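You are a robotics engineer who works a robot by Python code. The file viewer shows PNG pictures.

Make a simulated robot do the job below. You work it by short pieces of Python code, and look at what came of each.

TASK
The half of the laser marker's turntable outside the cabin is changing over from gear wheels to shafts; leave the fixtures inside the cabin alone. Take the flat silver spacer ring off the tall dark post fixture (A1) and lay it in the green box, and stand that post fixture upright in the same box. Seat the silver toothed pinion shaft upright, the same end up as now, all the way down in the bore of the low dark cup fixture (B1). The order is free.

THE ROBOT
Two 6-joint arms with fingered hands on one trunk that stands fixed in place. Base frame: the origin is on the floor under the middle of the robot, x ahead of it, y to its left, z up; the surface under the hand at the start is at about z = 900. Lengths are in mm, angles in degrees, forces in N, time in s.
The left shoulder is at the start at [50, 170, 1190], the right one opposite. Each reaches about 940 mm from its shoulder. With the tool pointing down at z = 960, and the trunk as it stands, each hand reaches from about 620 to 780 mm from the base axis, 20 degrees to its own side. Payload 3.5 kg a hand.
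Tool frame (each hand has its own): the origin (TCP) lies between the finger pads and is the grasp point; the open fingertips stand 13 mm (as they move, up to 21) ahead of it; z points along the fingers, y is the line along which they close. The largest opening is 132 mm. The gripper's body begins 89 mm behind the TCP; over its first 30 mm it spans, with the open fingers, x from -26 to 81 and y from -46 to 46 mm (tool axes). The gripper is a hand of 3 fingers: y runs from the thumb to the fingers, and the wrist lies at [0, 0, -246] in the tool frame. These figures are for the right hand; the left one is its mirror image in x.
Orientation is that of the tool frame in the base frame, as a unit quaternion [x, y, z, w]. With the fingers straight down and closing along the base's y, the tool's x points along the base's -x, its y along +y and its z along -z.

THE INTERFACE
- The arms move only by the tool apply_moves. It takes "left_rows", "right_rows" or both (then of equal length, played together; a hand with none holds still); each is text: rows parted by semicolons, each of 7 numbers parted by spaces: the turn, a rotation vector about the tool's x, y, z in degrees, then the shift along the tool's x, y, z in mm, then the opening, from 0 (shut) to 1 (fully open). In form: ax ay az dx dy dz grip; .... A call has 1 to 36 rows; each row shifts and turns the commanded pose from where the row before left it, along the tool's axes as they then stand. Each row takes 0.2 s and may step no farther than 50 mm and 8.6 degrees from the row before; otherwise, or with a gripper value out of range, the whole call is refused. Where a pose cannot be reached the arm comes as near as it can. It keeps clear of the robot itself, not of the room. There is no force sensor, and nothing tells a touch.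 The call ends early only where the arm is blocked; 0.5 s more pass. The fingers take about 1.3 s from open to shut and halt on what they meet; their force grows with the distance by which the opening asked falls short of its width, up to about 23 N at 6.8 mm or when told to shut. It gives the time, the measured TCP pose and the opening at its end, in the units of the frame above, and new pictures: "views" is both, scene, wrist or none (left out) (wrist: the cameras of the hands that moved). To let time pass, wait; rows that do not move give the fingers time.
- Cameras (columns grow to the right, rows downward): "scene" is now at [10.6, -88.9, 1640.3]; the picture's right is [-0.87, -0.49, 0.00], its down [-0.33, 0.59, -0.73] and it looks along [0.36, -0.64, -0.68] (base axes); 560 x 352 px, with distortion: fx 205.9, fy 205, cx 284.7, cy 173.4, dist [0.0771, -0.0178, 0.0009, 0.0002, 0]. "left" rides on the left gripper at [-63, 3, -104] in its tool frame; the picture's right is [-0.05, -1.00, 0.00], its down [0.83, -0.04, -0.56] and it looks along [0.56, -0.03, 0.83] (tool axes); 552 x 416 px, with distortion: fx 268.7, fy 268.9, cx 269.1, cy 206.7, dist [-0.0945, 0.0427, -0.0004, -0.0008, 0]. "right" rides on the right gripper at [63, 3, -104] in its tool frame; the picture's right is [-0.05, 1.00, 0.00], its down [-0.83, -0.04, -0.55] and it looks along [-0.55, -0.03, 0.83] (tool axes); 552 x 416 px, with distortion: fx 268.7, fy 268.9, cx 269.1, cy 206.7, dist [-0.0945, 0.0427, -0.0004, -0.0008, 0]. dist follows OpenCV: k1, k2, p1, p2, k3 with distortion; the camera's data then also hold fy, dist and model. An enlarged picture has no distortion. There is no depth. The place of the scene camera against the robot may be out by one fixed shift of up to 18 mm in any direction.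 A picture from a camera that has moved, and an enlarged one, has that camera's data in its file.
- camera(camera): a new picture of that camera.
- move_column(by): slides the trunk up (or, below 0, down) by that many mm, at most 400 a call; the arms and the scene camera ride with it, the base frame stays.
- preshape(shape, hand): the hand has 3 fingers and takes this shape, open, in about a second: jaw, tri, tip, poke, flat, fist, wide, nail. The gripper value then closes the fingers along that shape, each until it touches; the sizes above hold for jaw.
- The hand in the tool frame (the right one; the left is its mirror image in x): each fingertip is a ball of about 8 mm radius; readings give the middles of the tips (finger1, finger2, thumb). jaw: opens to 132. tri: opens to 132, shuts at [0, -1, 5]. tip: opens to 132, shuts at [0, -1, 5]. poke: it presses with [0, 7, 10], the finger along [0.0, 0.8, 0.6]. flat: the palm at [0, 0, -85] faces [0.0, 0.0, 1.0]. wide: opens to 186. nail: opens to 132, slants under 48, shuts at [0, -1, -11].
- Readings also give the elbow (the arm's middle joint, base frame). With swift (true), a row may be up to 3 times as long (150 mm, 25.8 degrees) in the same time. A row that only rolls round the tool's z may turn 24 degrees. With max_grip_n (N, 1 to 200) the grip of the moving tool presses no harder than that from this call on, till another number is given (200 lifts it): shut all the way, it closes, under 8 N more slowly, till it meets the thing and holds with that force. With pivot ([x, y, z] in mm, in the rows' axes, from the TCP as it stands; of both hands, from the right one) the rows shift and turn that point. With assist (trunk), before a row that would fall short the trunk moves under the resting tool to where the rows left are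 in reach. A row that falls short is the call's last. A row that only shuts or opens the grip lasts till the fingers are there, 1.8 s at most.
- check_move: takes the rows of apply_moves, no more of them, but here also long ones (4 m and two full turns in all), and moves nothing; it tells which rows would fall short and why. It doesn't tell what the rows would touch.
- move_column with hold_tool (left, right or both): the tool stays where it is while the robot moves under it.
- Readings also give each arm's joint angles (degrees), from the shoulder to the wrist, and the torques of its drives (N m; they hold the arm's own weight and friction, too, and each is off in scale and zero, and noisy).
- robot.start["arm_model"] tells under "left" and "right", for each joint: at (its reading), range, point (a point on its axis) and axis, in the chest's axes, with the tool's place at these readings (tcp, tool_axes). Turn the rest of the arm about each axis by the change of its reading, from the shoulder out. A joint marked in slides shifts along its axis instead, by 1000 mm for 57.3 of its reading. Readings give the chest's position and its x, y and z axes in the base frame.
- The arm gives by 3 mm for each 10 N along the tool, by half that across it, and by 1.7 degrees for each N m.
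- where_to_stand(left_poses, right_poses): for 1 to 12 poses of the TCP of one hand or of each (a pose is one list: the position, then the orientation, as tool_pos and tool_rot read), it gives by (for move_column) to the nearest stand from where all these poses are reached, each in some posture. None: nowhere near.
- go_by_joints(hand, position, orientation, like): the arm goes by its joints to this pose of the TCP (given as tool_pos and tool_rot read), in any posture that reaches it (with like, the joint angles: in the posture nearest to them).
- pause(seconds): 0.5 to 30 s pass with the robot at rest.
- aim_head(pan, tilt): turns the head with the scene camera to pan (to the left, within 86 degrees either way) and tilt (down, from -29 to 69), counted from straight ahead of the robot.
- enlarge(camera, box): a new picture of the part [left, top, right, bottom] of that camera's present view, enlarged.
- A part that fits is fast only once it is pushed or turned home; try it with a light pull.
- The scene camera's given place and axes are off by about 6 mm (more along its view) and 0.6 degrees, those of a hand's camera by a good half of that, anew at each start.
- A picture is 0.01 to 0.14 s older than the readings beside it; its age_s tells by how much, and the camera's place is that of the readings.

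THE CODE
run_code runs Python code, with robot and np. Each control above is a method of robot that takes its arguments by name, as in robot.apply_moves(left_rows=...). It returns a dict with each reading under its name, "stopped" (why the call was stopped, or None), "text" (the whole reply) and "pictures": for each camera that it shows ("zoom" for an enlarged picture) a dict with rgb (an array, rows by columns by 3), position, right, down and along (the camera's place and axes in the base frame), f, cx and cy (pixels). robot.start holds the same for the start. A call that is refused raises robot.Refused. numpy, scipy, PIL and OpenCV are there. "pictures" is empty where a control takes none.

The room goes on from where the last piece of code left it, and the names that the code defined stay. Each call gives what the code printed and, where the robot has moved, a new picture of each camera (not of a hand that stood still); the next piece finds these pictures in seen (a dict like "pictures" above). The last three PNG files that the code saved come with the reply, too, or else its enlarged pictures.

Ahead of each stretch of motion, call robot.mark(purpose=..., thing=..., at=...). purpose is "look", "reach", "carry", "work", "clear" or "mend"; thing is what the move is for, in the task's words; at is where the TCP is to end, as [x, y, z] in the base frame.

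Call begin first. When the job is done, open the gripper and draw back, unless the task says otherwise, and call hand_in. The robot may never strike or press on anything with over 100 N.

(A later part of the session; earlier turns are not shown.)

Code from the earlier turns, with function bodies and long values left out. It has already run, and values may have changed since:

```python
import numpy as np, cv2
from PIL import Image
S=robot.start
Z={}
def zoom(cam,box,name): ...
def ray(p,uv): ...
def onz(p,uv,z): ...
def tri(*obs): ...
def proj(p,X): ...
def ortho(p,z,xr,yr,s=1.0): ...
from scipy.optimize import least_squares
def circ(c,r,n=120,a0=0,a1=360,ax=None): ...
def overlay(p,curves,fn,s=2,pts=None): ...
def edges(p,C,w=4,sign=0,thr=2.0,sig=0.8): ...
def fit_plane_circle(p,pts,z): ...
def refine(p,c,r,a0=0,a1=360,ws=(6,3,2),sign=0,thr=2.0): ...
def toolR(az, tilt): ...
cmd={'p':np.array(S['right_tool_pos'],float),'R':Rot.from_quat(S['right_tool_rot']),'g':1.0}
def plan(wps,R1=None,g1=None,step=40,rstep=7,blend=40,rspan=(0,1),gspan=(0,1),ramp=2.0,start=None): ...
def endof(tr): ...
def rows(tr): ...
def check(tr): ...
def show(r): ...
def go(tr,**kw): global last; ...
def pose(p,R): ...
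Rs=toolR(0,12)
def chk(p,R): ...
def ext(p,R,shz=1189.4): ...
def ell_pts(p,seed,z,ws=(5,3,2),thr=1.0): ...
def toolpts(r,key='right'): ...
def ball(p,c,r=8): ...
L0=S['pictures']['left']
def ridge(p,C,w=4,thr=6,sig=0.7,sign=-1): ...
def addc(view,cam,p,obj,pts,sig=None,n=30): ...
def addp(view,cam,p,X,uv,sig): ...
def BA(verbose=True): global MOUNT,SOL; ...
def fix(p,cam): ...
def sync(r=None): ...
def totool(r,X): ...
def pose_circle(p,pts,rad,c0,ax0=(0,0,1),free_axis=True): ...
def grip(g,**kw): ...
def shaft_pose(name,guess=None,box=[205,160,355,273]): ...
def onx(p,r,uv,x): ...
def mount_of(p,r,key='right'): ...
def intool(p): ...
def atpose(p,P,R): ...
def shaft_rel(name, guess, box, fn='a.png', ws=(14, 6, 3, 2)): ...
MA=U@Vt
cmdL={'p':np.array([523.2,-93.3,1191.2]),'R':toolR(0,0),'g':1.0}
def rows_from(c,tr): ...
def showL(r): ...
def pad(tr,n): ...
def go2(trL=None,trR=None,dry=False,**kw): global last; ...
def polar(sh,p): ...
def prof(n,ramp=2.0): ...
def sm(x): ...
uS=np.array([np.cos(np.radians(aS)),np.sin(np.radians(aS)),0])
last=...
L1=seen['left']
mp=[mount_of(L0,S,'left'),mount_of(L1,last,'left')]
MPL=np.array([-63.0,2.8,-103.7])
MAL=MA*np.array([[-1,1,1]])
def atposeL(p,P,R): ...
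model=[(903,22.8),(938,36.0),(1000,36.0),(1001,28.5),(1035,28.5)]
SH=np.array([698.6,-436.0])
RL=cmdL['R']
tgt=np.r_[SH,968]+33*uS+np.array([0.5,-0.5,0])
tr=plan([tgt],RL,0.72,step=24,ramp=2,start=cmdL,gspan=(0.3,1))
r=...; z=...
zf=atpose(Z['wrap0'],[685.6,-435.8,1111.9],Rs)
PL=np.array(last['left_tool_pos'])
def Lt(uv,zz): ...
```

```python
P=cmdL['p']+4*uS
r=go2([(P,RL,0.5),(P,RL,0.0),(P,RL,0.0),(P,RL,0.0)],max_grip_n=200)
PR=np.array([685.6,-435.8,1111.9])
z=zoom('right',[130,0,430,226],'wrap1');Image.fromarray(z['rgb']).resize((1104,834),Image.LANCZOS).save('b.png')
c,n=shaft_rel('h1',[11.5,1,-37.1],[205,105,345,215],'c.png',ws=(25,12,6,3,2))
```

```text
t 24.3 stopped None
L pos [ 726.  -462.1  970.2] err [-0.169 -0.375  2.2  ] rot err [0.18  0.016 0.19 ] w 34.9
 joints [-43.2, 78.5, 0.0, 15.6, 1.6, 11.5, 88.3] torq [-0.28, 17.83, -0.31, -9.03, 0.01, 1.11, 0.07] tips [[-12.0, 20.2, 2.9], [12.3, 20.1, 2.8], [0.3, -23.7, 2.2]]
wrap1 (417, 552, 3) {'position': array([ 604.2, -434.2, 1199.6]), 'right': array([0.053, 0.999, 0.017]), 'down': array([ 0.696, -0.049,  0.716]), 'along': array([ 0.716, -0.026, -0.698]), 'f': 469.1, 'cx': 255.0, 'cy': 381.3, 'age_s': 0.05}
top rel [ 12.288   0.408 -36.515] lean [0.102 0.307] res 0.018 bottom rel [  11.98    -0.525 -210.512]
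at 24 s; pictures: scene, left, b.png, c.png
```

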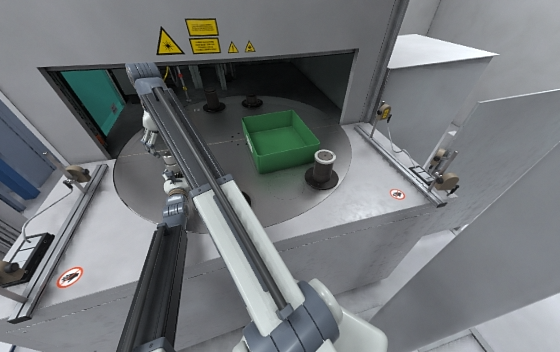

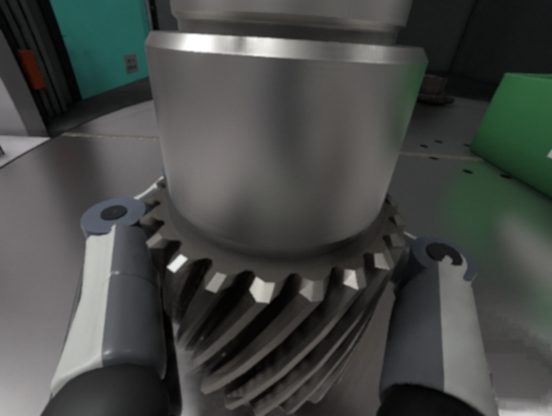

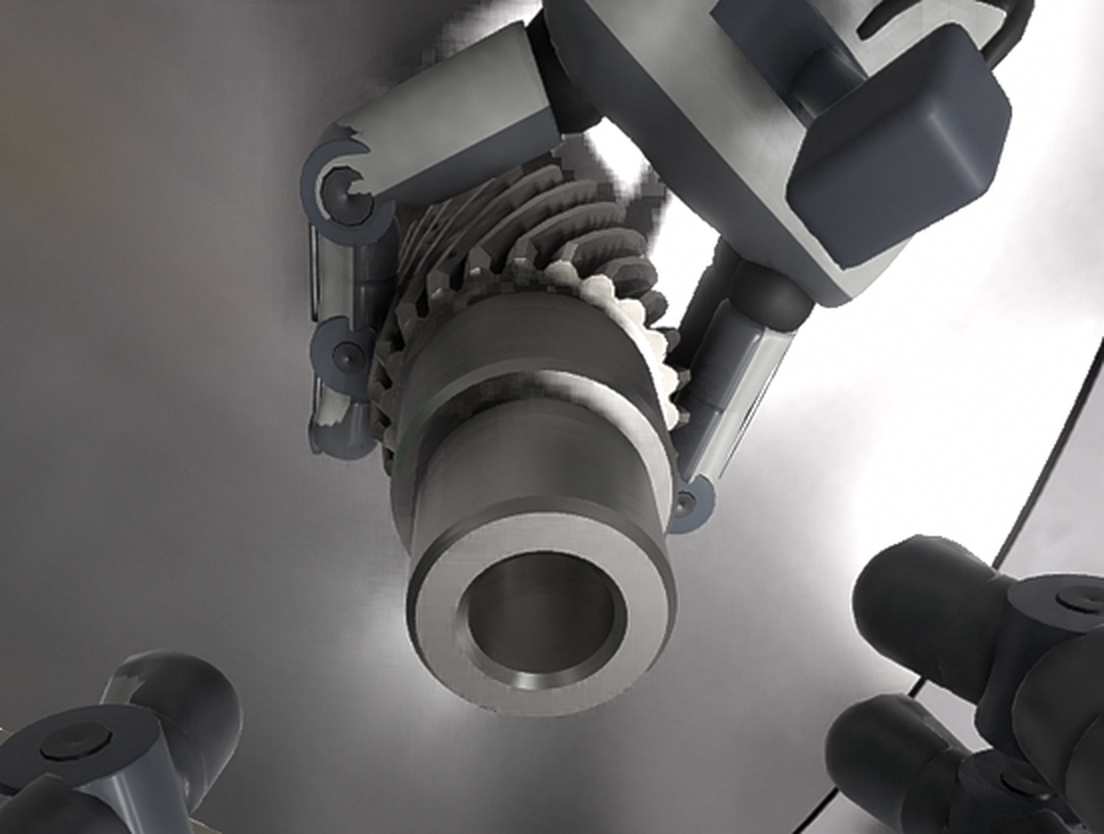

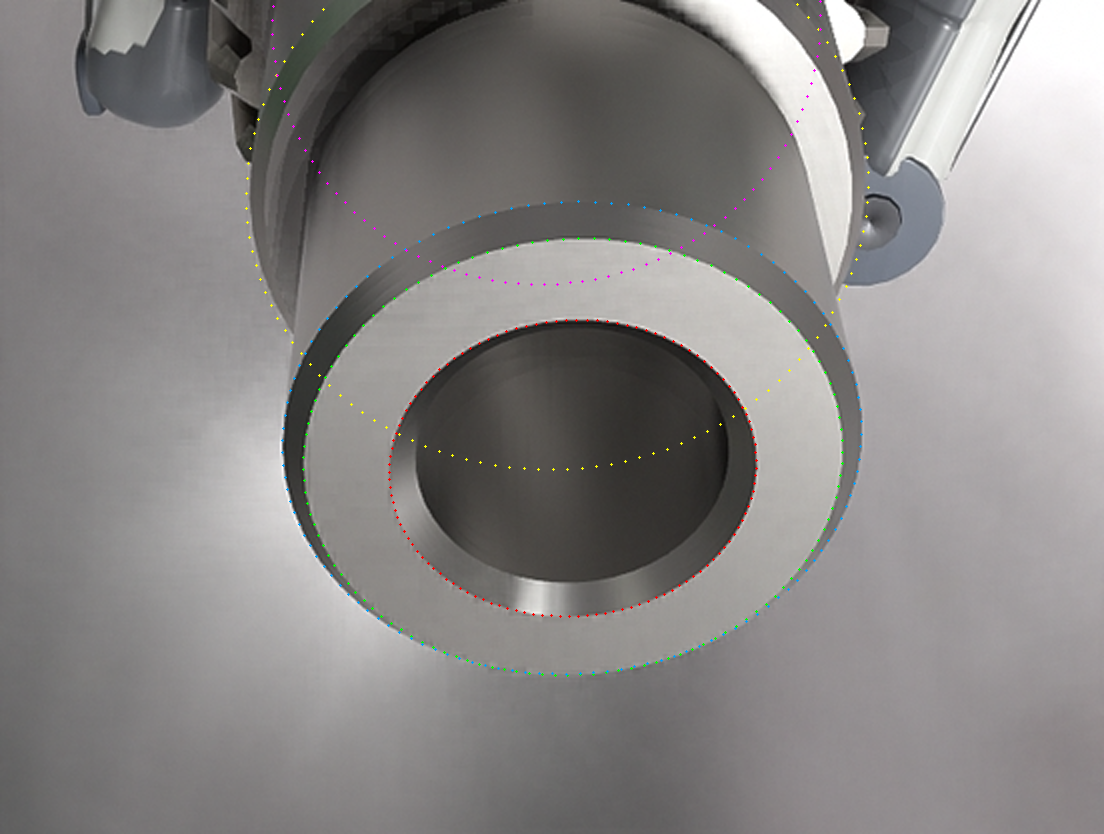

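```python
robot.mark(purpose='carry',thing='pinion shaft',at=[468,-473,994])
pgL=cmdL['p'].copy()
r=go2([(pgL+[0,0,h],RL,0.0) for h in (2,6,11,14)])
z=zoom('right',[130,0,430,226],'wrap2');Image.fromarray(z['rgb']).resize((1104,834),Image.LANCZOS).save('b.png')
```

```text
t 25.6 stopped None
L pos [ 724.8 -462.8  979.3] err [-1.369 -1.075 -2.7  ] rot err [-0.388 -0.544  0.009] w 31.0
 joints [-43.2, 79.0, 0.0, 15.4, 1.7, 11.9, 88.3] torq [-0.1, 32.81, -0.47, -9.12, 0.18, 4.8, -0.03] tips [[-12.5, 13.8, 1.8], [12.1, 16.2, 2.0], [-0.4, -23.5, 1.6]]
wrap2 (417, 552, 3) {'position': array([ 604.5, -434.5, 1199.5]), 'right': array([0.053, 0.999, 0.017]), 'down': array([ 0.697, -0.049,  0.716]), 'along': array([ 0.716, -0.026, -0.698]), 'f': 469.1, 'cx': 255.0, 'cy': 381.3, 'age_s': 0.048}
at 26 s; pictures: scene, left, b.png
```

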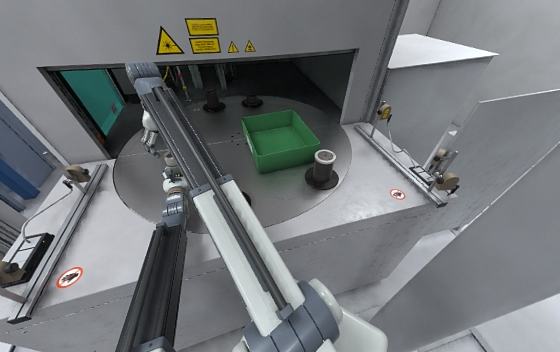

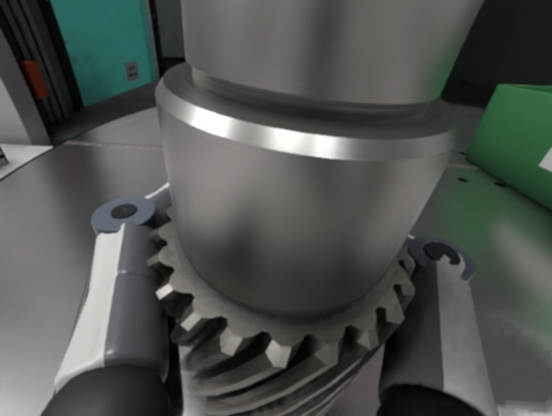

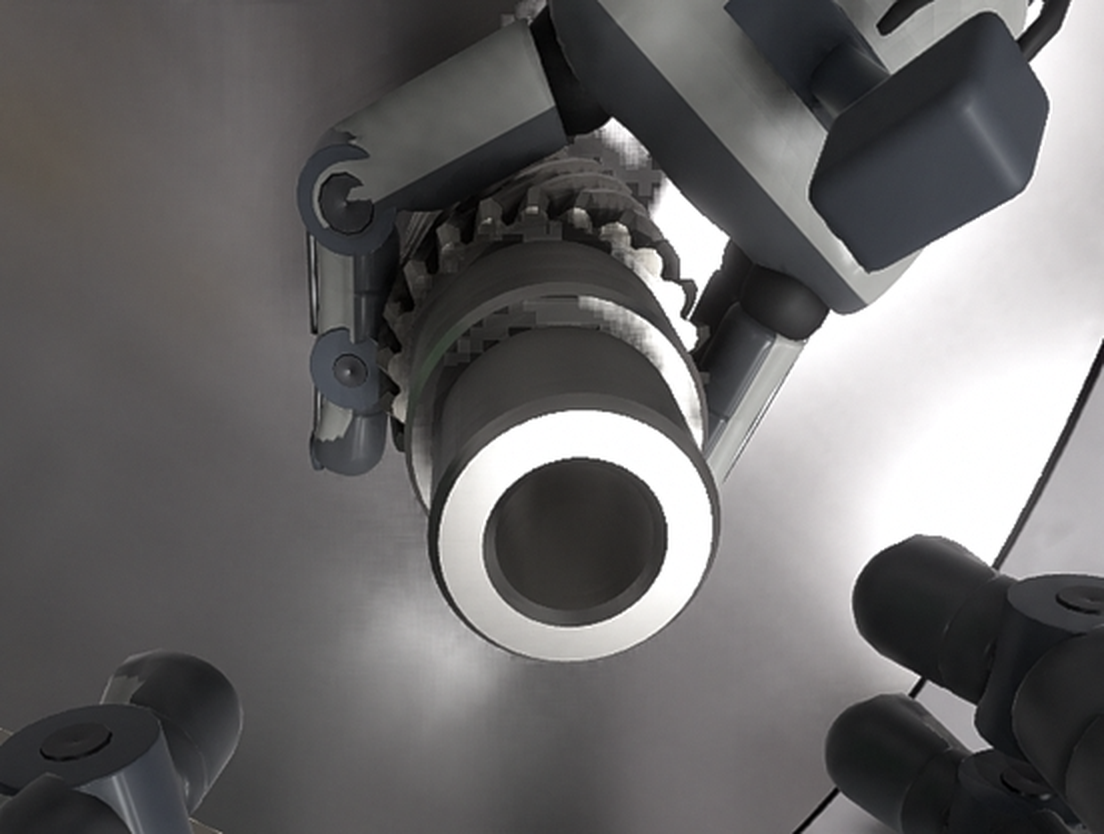

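```python
def shaft_fit(name,box,seed_pic,seed,zguess,P,R,fn='a.png',hand='right'):
    z=robot.enlarge(camera=hand,box=box)['pictures']['zoom'];Z[name]=z;zf=atpose(z,P,R)
    sp=atpose(seed_pic,P,R);uv=proj(zf,np.array([onz(sp,q,zguess) for q in seed]))
    a,_=fit_plane_circle(zf,uv,zguess)
    c,ax,e=pose_circle(zf,uv,14.38,[a[0],a[1],zguess])
    for w in (8,4,2,2):
        n=np.r_[np.radians(ax),1];n/=np.linalg.norm(n)
        pts=edges(zf,circ(c,14.38,ax=n),w,0,1.0);c,ax,e=pose_circle(zf,pts,14.38,c)
    n=np.r_[np.radians(ax),1];n/=np.linalg.norm(n);b=c-174*n
    print('top',c,'lean',ax,'res',round(e,3),'bottom',b,'lowest',b[2]-21*np.hypot(*n[:2]))
    overlay(zf,[circ(c,14.38,ax=n),circ(c,21.08,ax=n),circ(c-2.05*n,22.82,ax=n),circ(c-39*n,28.3,ax=n),circ(c-74*n,28.3,ax=n)],fn);return c,n
c,n=shaft_fit('h2',[215,80,355,190],Z['wrap2'],[(242,271),(290,229),(333,268),(287,313),(256,240),(320,300)],1077,PR,Rs)
print(seen['left']['position'])
```

```text
top [ 682.515 -429.725 1076.63 ] lean [-4.972  1.899] res 0.001 bottom [ 697.548 -435.468  903.376] lowest 901.4332325413745
[ 649.8 -388.8 1041.8]
at 26 s; pictures: a.png
```

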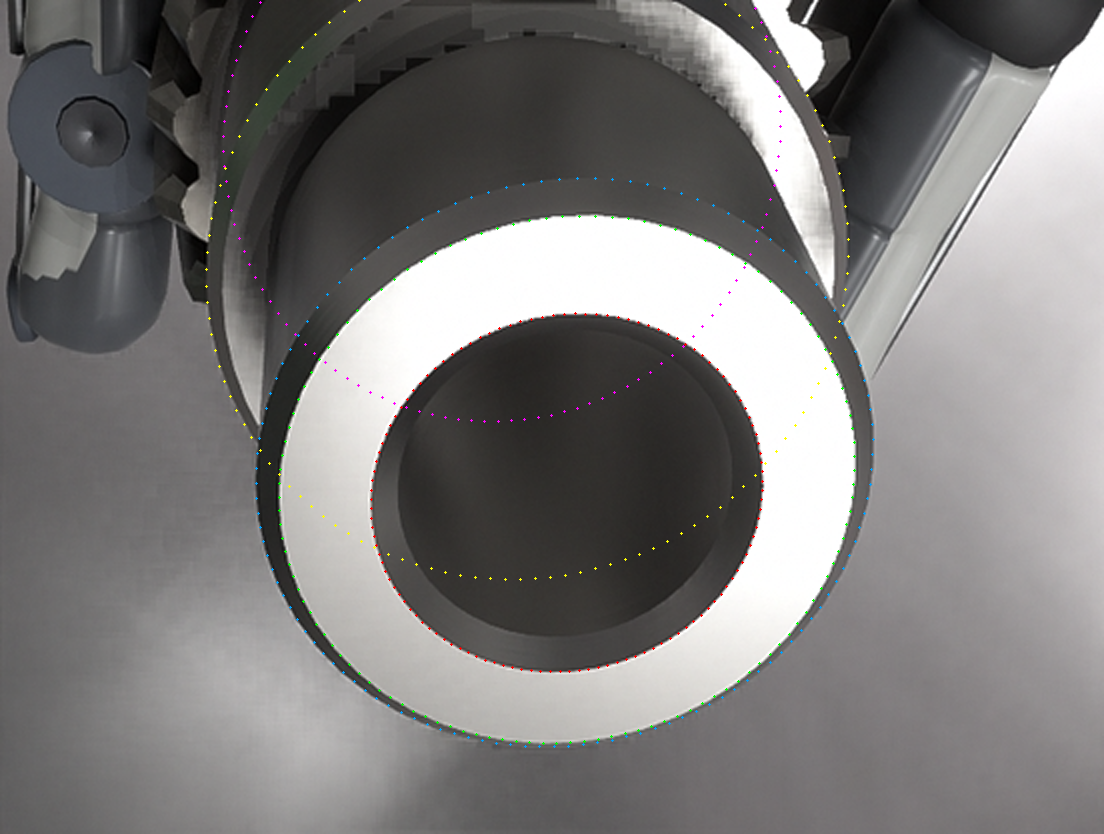

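```python
zf=atpose(Z['wrap2'],PR,Rs);PL=np.array(last['left_tool_pos']);zt=PL[2]
print('thumb J2,J3,tip',Lt((343,200),zt+11),Lt((350,370),zt+9),Lt((350,440),zt))
print('thumb prox inner',Lt((400,210),zt),Lt((565,145),zt),'palm',Lt((640,135),zt+18),Lt((740,235),zt+18),Lt((860,315),zt+18))
print('finger J1',Lt((785,298),zt+12),'prox',Lt((735,310),zt+12),Lt((705,400),zt+12),Lt((805,345),zt+12),Lt((720,485),zt+12))
for h in (-12,0,12,20): 
    q=c-n*(c[2]-zt-h)/n[2];print(h,RL.inv().apply(q-PL))
z=zoom('left',[0,100,552,416],'lw');Image.fromarray(z['rgb']).resize((1104,834),Image.LANCZOS).save('a.png')
z=zoom('scene',[135,140,215,220],'lh2');Image.fromarray(z['rgb']).resize((1120,700),Image.LANCZOS).save('b.png')
```

```text
thumb J2,J3,tip [-11.  -53.6 -45.7] [ -9.  -33.7 -17. ] [  0.  -22.8   1.7]
thumb prox inner [  0.  -42.8 -48.6] [  0.  -23.8 -79.6] palm [-18.  -17.5 -91.9] [-18.    9.9 -92.8] [-18.   41.2 -98.9]
finger J1 [-12.   28.9 -90.5] prox [-12.   22.6 -82. ] [-12.   32.6 -64.5] [-12.   40.2 -87. ] [-12.   51.6 -52.4]
-12 [ 12.     -0.814 -44.073]
0 [  0.     -1.233 -45.106]
12 [-12.     -1.652 -46.139]
20 [-20.     -1.931 -46.828]
lw (417, 552, 3) {'position': array([ 649.8, -388.8, 1041.8]), 'right': array([-0.68 , -0.732,  0.05 ]), 'down': array([-0.428,  0.341, -0.837]), 'along': array([ 0.595, -0.59 , -0.545]), 'f': 254.7, 'cx': 268.4, 'cy': 200.5, 'age_s': 0.029}
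lh2 (350, 560, 3) {'position': array([  12.8,  -90.3, 1561.3]), 'right': array([-0.872, -0.49 ,  0.001]), 'down': array([-0.334,  0.593, -0.733]), 'along': array([ 0.358, -0.639, -0.68 ]), 'f': 906.4, 'cx': 750.2, 'cy': 146.3, 'age_s': 0.047}
at 26 s; pictures: a.png, b.png
```

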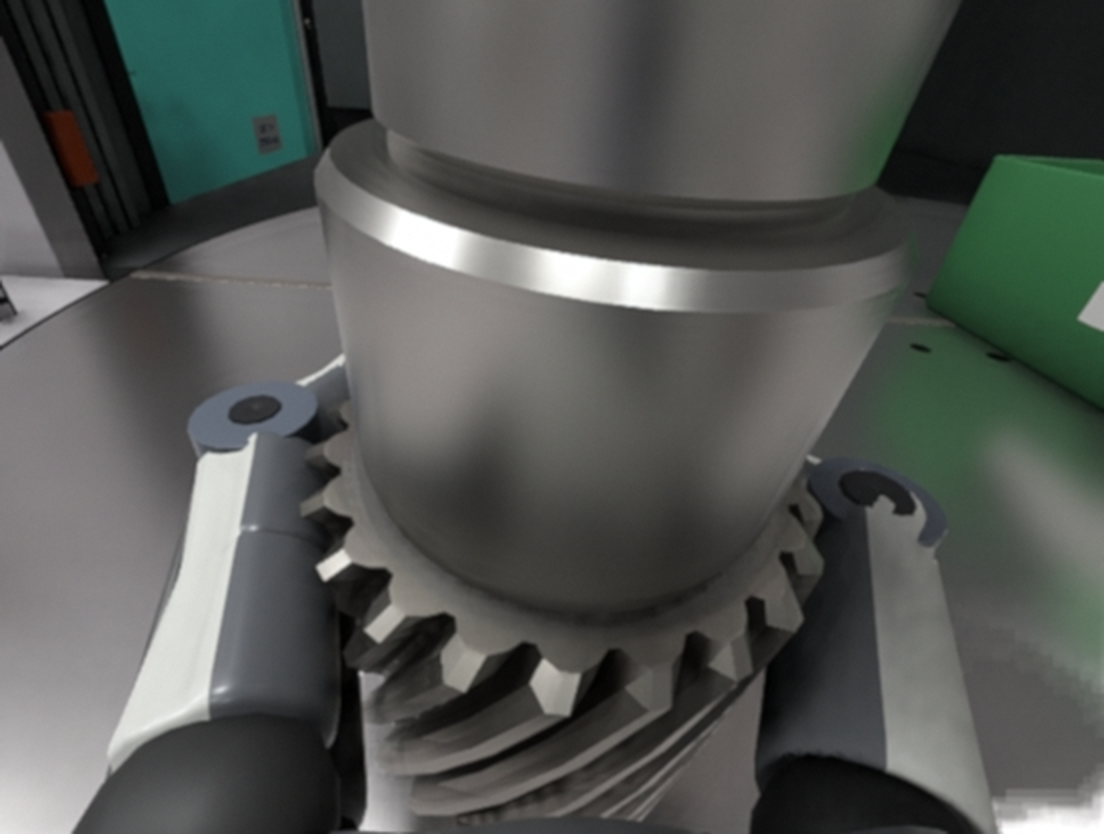

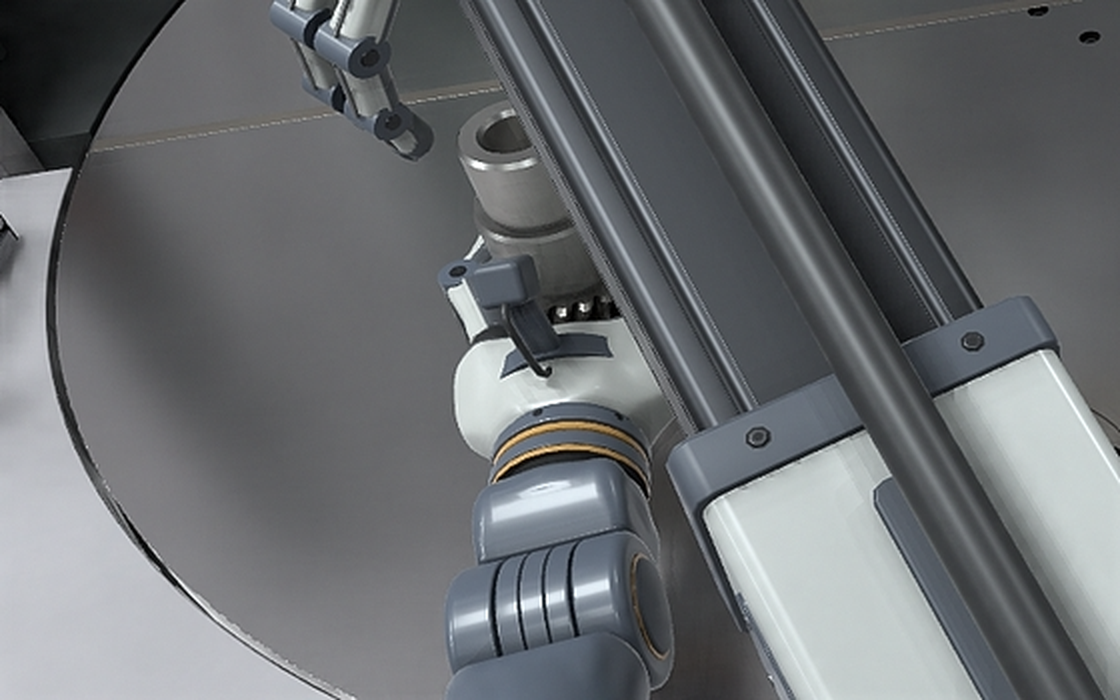

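```python
P=cmdL['p'].copy()
tr=[(P+uS*a+[0,0,h],RL,0.0) for a,h in ((2,0),(5,1),(7,3),(7,6),(7,8))]
r=go2(tr,dry=True)
if 'every row' in r['text']:
    r=go2(tr)
    z=zoom('right',[130,0,430,226],'wrap3');Image.fromarray(z['rgb']).resize((1104,834),Image.LANCZOS).save('b.png')
```

```text
5 rows: every row is in reach
left fingertips at the last pose, as now bent (base frame): [[741.0, -457.0, 1004.0], [742.0, -455.0, 980.0], [715.0, -484.0, 992.0]]
t 27.0 stopped None
L pos [ 729.8 -466.5  988. ] err [-1.49  -0.003 -2.   ] rot err [-0.852 -1.058 -0.066] w 30.8
 joints [-43.1, 79.4, 0.0, 15.7, 0.9, 12.1, 88.9] torq [-0.37, 39.07, -0.41, -9.03, 0.05, 6.06, 0.01] tips [[-11.6, 11.8, 0.5], [11.8, 13.4, 0.8], [0.4, -20.1, 2.0]]
wrap3 (417, 552, 3) {'position': array([ 604.6, -434.6, 1199.4]), 'right': array([0.053, 0.999, 0.017]), 'down': array([ 0.697, -0.049,  0.716]), 'along': array([ 0.716, -0.026, -0.698]), 'f': 469.1, 'cx': 255.0, 'cy': 381.3, 'age_s': 0.028}
at 27 s; pictures: scene, left, b.png
```

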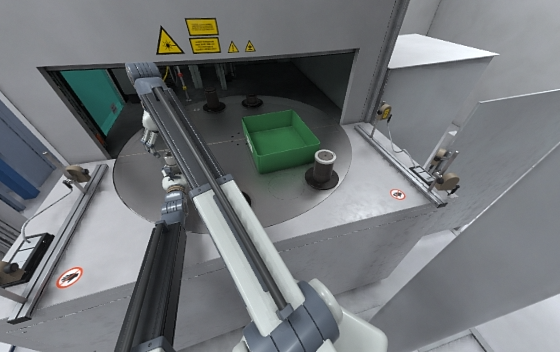

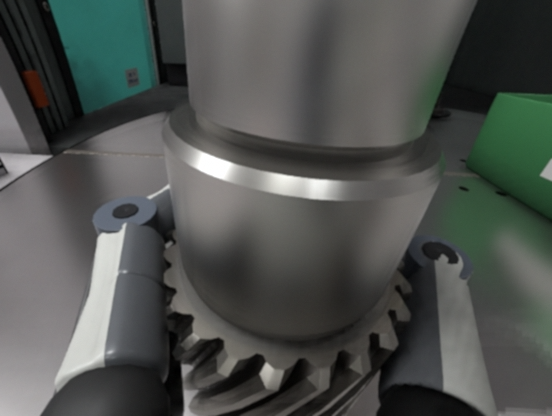

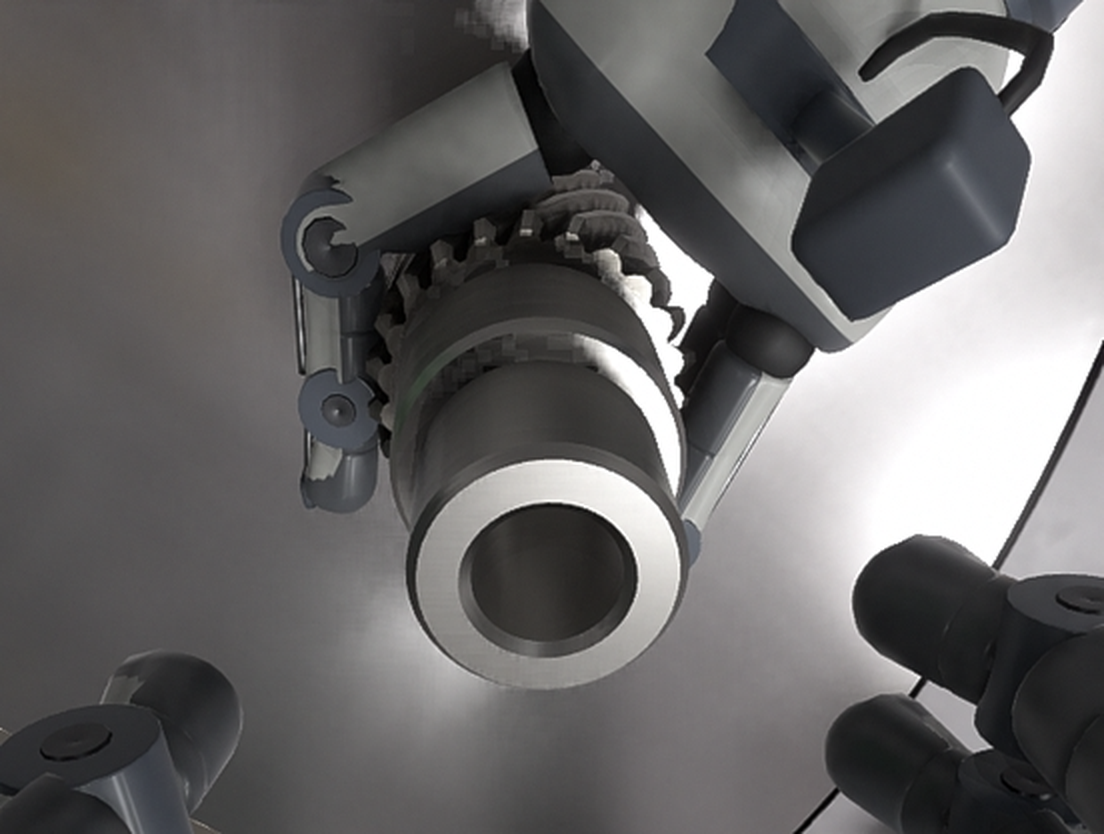

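```python
c,n=shaft_fit('h3',[205,90,345,200],Z['wrap3'],[(230,290),(275,252),(318,287),(273,328),(243,263),(306,315)],1076,PR,Rs)
PL=np.array(last['left_tool_pos']);zt=PL[2]
for h in (-12,0,12): 
    q=c-n*(c[2]-zt-h)/n[2];print(h,RL.inv().apply(q-PL))
```

```text
top [ 689.307 -434.135 1076.495] lean [-2.617  0.84 ] res 0.001 bottom [ 697.246 -436.682  902.695] lowest 901.6890062273911
-12 [ 12.     -1.876 -47.326]
0 [  0.     -2.121 -47.847]
12 [-12.     -2.366 -48.368]
at 27 s; pictures: a.png
```

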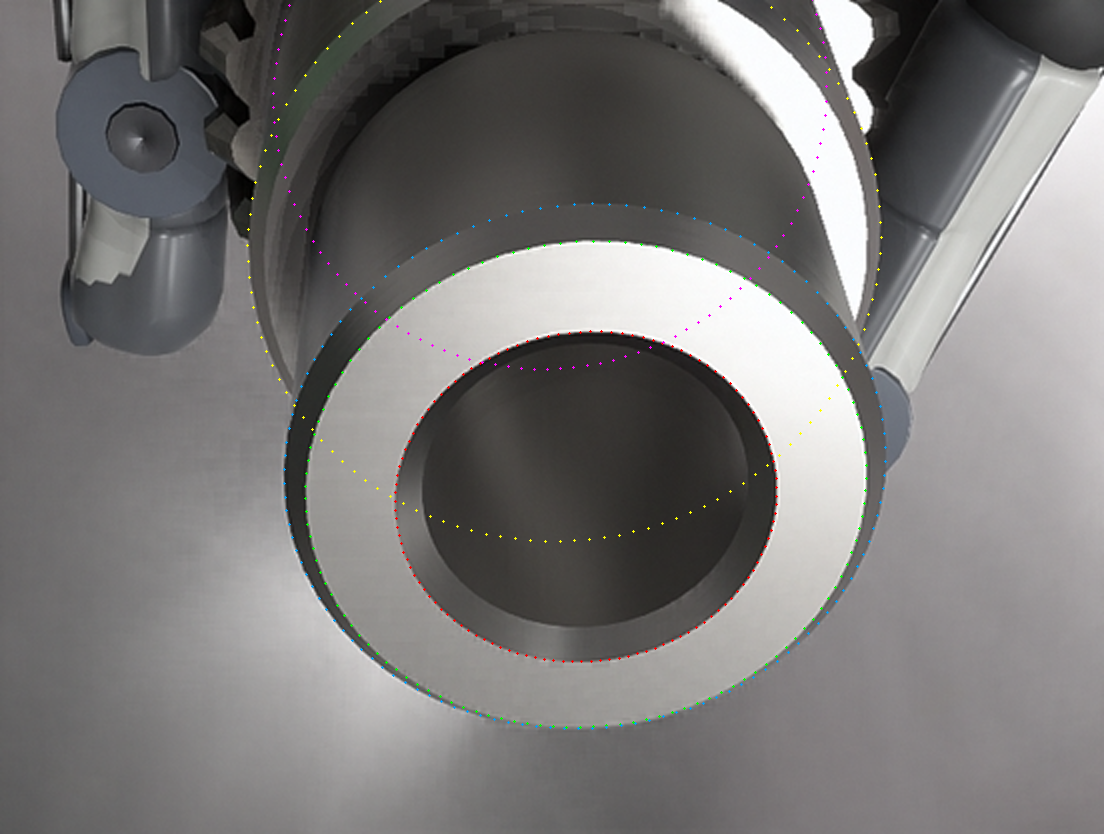

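```python
R30=toolR(-30,12)
robot.mark(purpose='mend',thing='pinion shaft',at=[696,-435.5,1053])
P=cmdL['p'].copy()
trL=[(P+[0,0,-2],RL,0.40),(P+[0,0,-2]+uS*1,RL,0.40),(P+[0,0,-2]+uS*2,RL,0.40)]
trR=plan([[694,-435.6,1105],[696.1,-435.5,1081]],R30,0.52,step=12,rstep=6,blend=10,rspan=(0,0.8),gspan=(0.4,1))
r=go2(trL,trR,dry=True)
if 'every row' in r['text']:
    r=go2(trL,trR)
    z=zoom('right',[130,20,430,300],'two0');Image.fromarray(z['rgb']).resize((1104,834),Image.LANCZOS).save('b.png')
```

```text
9 rows: every row is in reach
left fingertips at the last pose, as now bent (base frame): [[740.0, -459.0, 1002.0], [741.0, -458.0, 978.0], [718.0, -484.0, 990.0]]
right fingertips at the last pose, as now bent (base frame): [[713.0, -388.0, 1072.0], [733.0, -400.0, 1077.0], [673.0, -479.0, 1076.0]]
t 29.0 stopped None
t 29.0 stopped None pos [ 696.9 -436.  1081.7] err [ 0.8 -0.5  0.7] rot err [-0.028 -0.11   0.059] w 68.4
 joints [21.6, 108.1, 0.0, 14.9, -1.8, -96.0, -82.0] torq [-0.23, 15.18, 0.38, 7.93, 0.05, 0.27, -0.05] chest [1.6, -2.1, 1109.8] tips [[11.7, 41.7, 4.8], [-12.3, 42.2, 4.8], [0.6, -43.2, 3.3]]
L pos [ 732.1 -467.2  989. ] err [-0.653  0.66   1.   ] rot err [ 0.075 -0.03  -0.066] w 52.7
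 joints [-43.1, 80.0, 0.0, 15.8, 1.6, 10.1, 88.3] torq [-0.02, 18.45, -0.59, -5.17, 0.06, 1.17, 0.03] tips [[-11.0, 33.4, 5.1], [12.7, 35.4, 5.1], [0.3, -35.8, 4.2]]
two0 (417, 552, 3) {'position': array([ 627.1, -392. , 1168.6]), 'right': array([0.544, 0.839, 0.013]), 'down': array([ 0.58 , -0.387,  0.717]), 'along': array([ 0.606, -0.383, -0.697]), 'f': 381.7, 'cx': 258.9, 'cy': 279.2, 'age_s': 0.041}
at 29 s; pictures: scene, right, left, b.png
```

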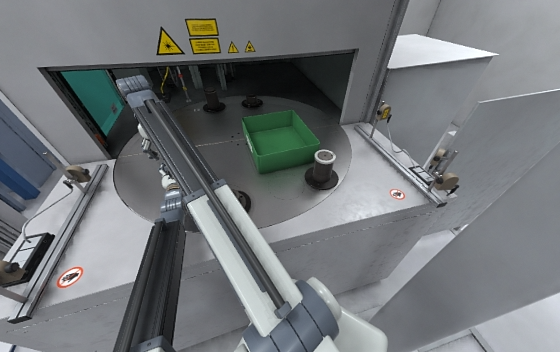

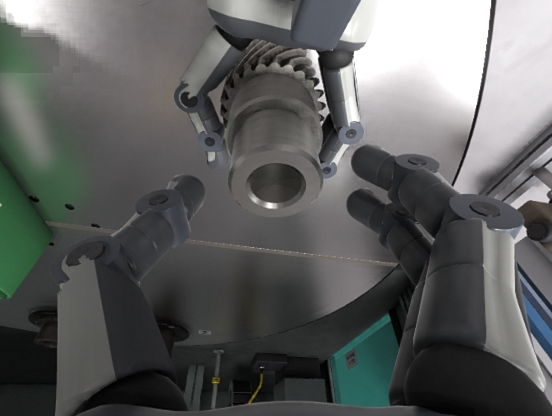

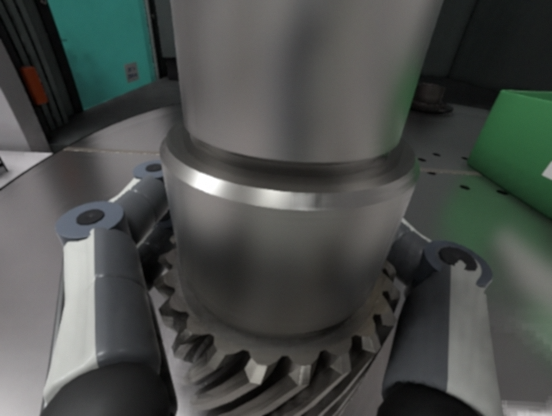

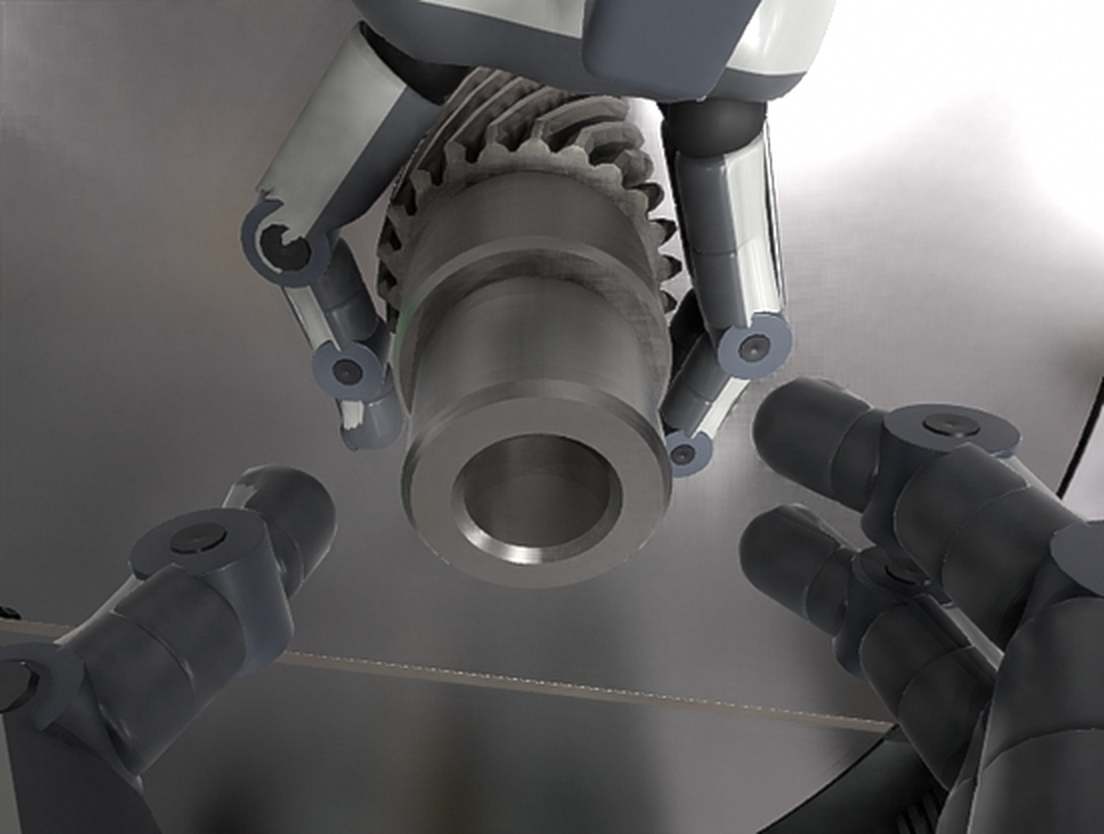

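```python
PR=cmd['p']+[0.7,0,0.3]
c,n=shaft_fit('h4',[205,125,345,230],Z['two0'],[(226,250),(268,217),(311,248),(268,281),(238,227),(299,272)],1075,PR,R30)
PL=np.array(last['left_tool_pos']);zt=PL[2]
print(RL.inv().apply(c-n*(c[2]-zt)/n[2]-PL))
```

```text
top [ 697.106 -437.146 1075.391] lean [ 0.108 -0.059] res 0.001 bottom [ 696.777 -436.966  901.391] lowest 901.346057985121
[  0.     -1.916 -46.271]
at 29 s; pictures: a.png
```

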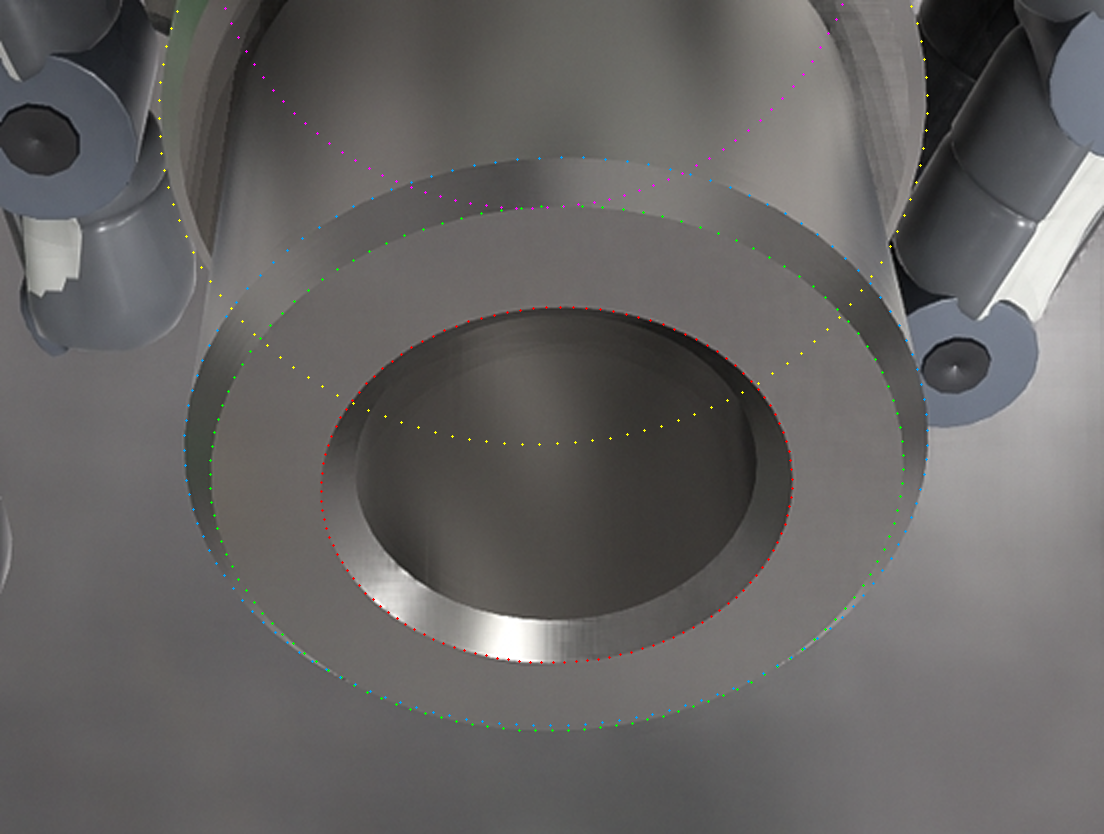

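```python
robot.mark(purpose='reach',thing='pinion shaft',at=[696,-436.5,1054])
def column(by,hold=None):
    global last
    r=robot.move_column(by=by,**({'hold_tool':hold} if hold else {}));last=r
    if hold not in ('right','both'): cmd['p']=cmd['p']+[0,0,by]
    if hold not in ('left','both'): cmdL['p']=cmdL['p']+[0,0,by]
    print(r['stopped'],r['trunk travel left (down, up)']);show(r);showL(r);return r
r=column(-27)
PLc=cmdL['p'].copy();PRc=cmd['p']+[-0.6,-1.1,0]
r=go2([(PLc,RL,0.0)]*5,[(PRc,R30,0.4),(PRc,R30,0.0),(PRc,R30,0.0),(PRc,R30,0.0),(PRc,R30,0.0)])
def shaft_now(name,guess,box=[205,160,355,273],fn='a.png'):
    c,n=shaft_rel(name,guess,box,fn,ws=(25,12,6,3,2));return c,n
c,n=shaft_now('t0',[0.9,-0.5,21])
```

```text
None [-568.0, 142.0]
t 30.1 stopped None pos [ 697.8 -435.6 1053.2] err [ 1.7 -0.1 -0.8] rot err [-0.028 -0.11   0.059] w 68.4
 joints [21.7, 108.0, 0.0, 14.9, -1.7, -95.9, -82.1] torq [0.22, 14.97, 0.32, 7.31, 0.09, 0.29, -0.07] chest [-0.5, -0.8, 1085.3] tips [[11.7, 41.7, 4.8], [-12.3, 42.2, 4.8], [0.6, -43.2, 3.3]]
L pos [ 731.8 -466.   962.5] err [-0.953  1.86   1.5  ] rot err [-0.03  -0.075  0.19 ] w 52.7
 joints [-43.1, 80.0, 0.0, 15.8, 1.5, 10.2, 88.4] torq [0.04, 18.23, -0.53, -4.58, 0.04, 1.22, 0.03] tips [[-11.0, 33.4, 5.1], [12.7, 35.4, 5.1], [0.3, -35.8, 4.2]]
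t 32.8 stopped None
t 32.8 stopped None pos [ 695.7 -437.7 1052.3] err [ 0.2 -1.1 -1.7] rot err [-0.069 -0.217  0.172] w 38.1
 joints [21.8, 108.0, 0.0, 14.9, -1.6, -96.0, -82.3] torq [-1.33, 17.35, 0.31, 8.5, 0.29, 0.3, 0.1] chest [-0.3, -0.9, 1085.3] tips [[12.2, 25.3, 5.4], [-11.4, 26.9, 5.2], [-0.4, -27.1, 3.9]]
L pos [ 731.3 -468.3  962. ] err [-1.453 -0.44   1.   ] rot err [0.    0.    0.009] w 29.0
 joints [-43.1, 80.0, 0.0, 15.8, 0.7, 10.1, 89.2] torq [-1.51, 18.14, -0.4, -6.09, -0.03, 1.05, 0.04] tips [[-11.2, 16.0, 2.0], [11.9, 15.7, 1.5], [0.3, -20.0, 1.6]]
top rel [12.252 -6.311  6.989] lean [ 292.253 -164.038] res 0.007 bottom rel [-137.311   77.637  -22.332]
at 33 s; pictures: scene, right, left, a.png
```

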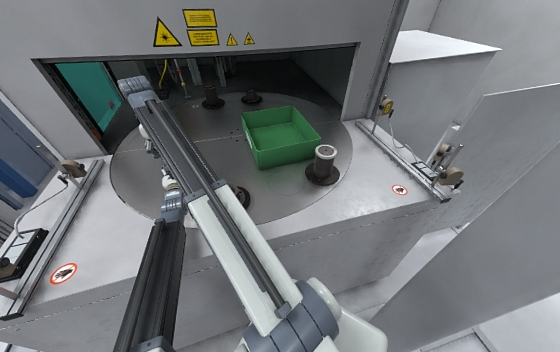

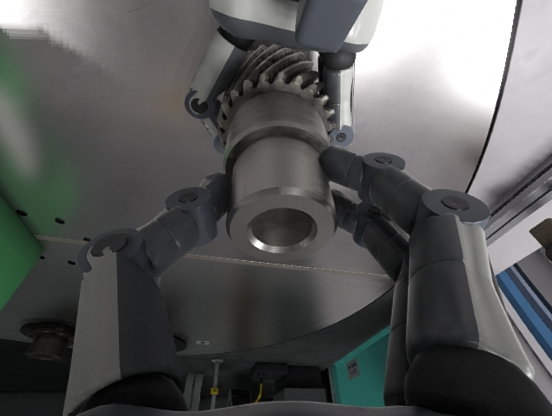

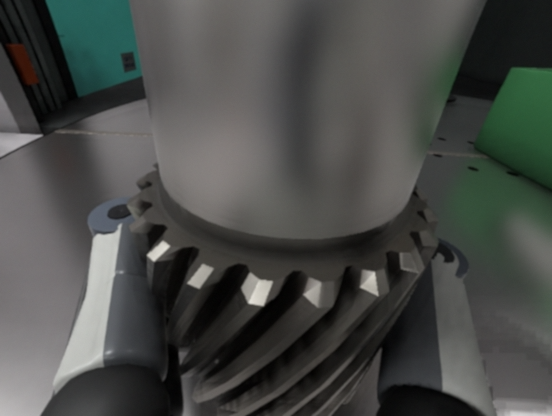

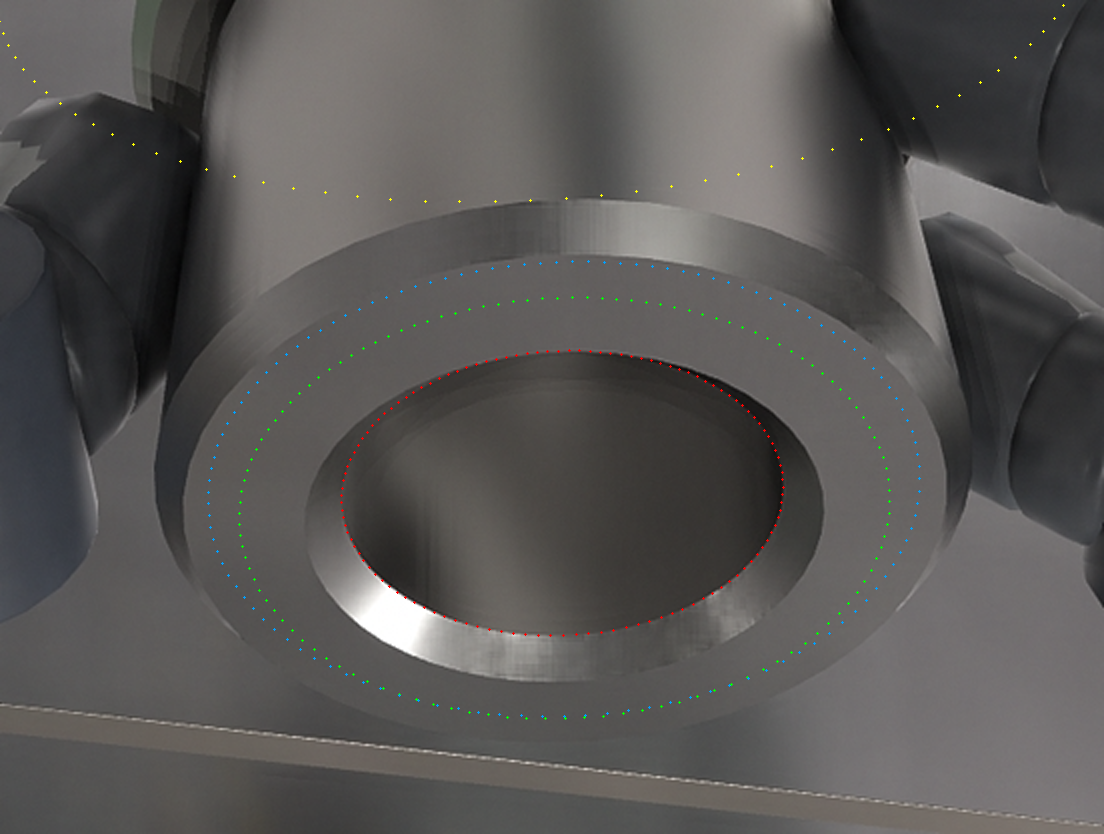

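```python
TOPB=[205,160,355,273]
def topfit(z,c,ax=(0,0),R=None,ws=(6,3,2,2),fn='a.png'):
    zf=atpose(z,[0,0,0],R or cmd['R']);o=zf['position'];x=np.r_[c,np.radians(ax)]
    for w in ws:
        n=np.r_[x[3:],1];n/=np.linalg.norm(n)
        sets=[(np.array([ray(zf,q)[1] for q in edges(zf,circ(x[:3],r,ax=n),w,0,1.0)]),r) for r in (14.38,21.08)]
        def f(x):
            n=np.r_[x[3:],1];n/=np.linalg.norm(n);out=[]
            for rays,r in sets:
                t=((x[:3]-o)@n)/(rays@n);out.append(np.linalg.norm(o+rays*t[:,None]-x[:3],axis=1)-r)
            return np.concatenate(out)
        s=least_squares(f,x,loss='cauchy',f_scale=.05);x=s.x
    n=np.r_[x[3:],1];n/=np.linalg.norm(n);c=x[:3]
    print('top rel',c,'lean',np.degrees(x[3:]),'res',np.median(np.abs(s.fun)).round(3),'bottom rel',c-174*n)
    if fn: overlay(zf,[circ(c,14.38,ax=n),circ(c,21.08,ax=n),circ(c-2.05*n,22.82,ax=n)],fn)
    return c,n
zf=atpose(Z['t0'],[0,0,0],R30)
c,ax,e=pose_circle(zf,np.array([(306,520),(575,351),(823,505),(560,682),(380,400),(760,630),(350,615),(770,410)])/2,14.38,[0.9,-0.5,22]);print(c,ax,e)
c0,n0=topfit(Z['t0'],c,ax,fn=None)
robot.mark(purpose='carry',thing='pinion shaft',at=[447,-442,1077])
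r=column(20)
z=robot.enlarge(camera='right',box=TOPB)['pictures']['zoom'];Z['t1']=z
c1,n1=topfit(z,c0,np.degrees(n0[:2]),ws=(14,8,4,2,2))
```

```text
[ 0.825  0.221 22.121] [-0.907 -1.479] 0.093818841055759
top rel [ 1.431 -0.234 21.419] lean [0.091 0.053] res 0.029 bottom rel [   1.154   -0.394 -152.58 ]
None [-588.0, 122.0]
t 33.8 stopped None pos [ 697.8 -435.8 1072.4] err [ 2.3  0.8 -1.6] rot err [-0.051 -0.104  0.279] w 37.7
 joints [21.7, 108.4, 0.0, 14.9, -1.7, -96.4, -82.2] torq [-0.76, 25.98, 0.22, 12.69, 0.42, 1.14, 0.05] chest [3.0, -1.4, 1102.0] tips [[12.2, 25.3, 5.4], [-11.4, 26.9, 5.2], [0.3, -27.6, 3.5]]
L pos [ 731.8 -470.   982. ] err [-0.953 -2.14   1.   ] rot err [-0.72  -0.5   -0.171] w 29.0
 joints [-43.2, 80.0, 0.0, 15.8, 0.1, 11.1, 90.1] torq [-1.85, 29.74, -0.41, -7.72, -0.08, 3.6, -0.19] tips [[-11.2, 16.0, 2.0], [11.9, 15.7, 1.5], [0.3, -20.0, 1.6]]
top rel [ 1.413 -0.018 20.149] lean [0.105 0.705] res 0.029 bottom rel [   1.093   -2.159 -153.837]
at 34 s; pictures: scene, right, left, a.png
```

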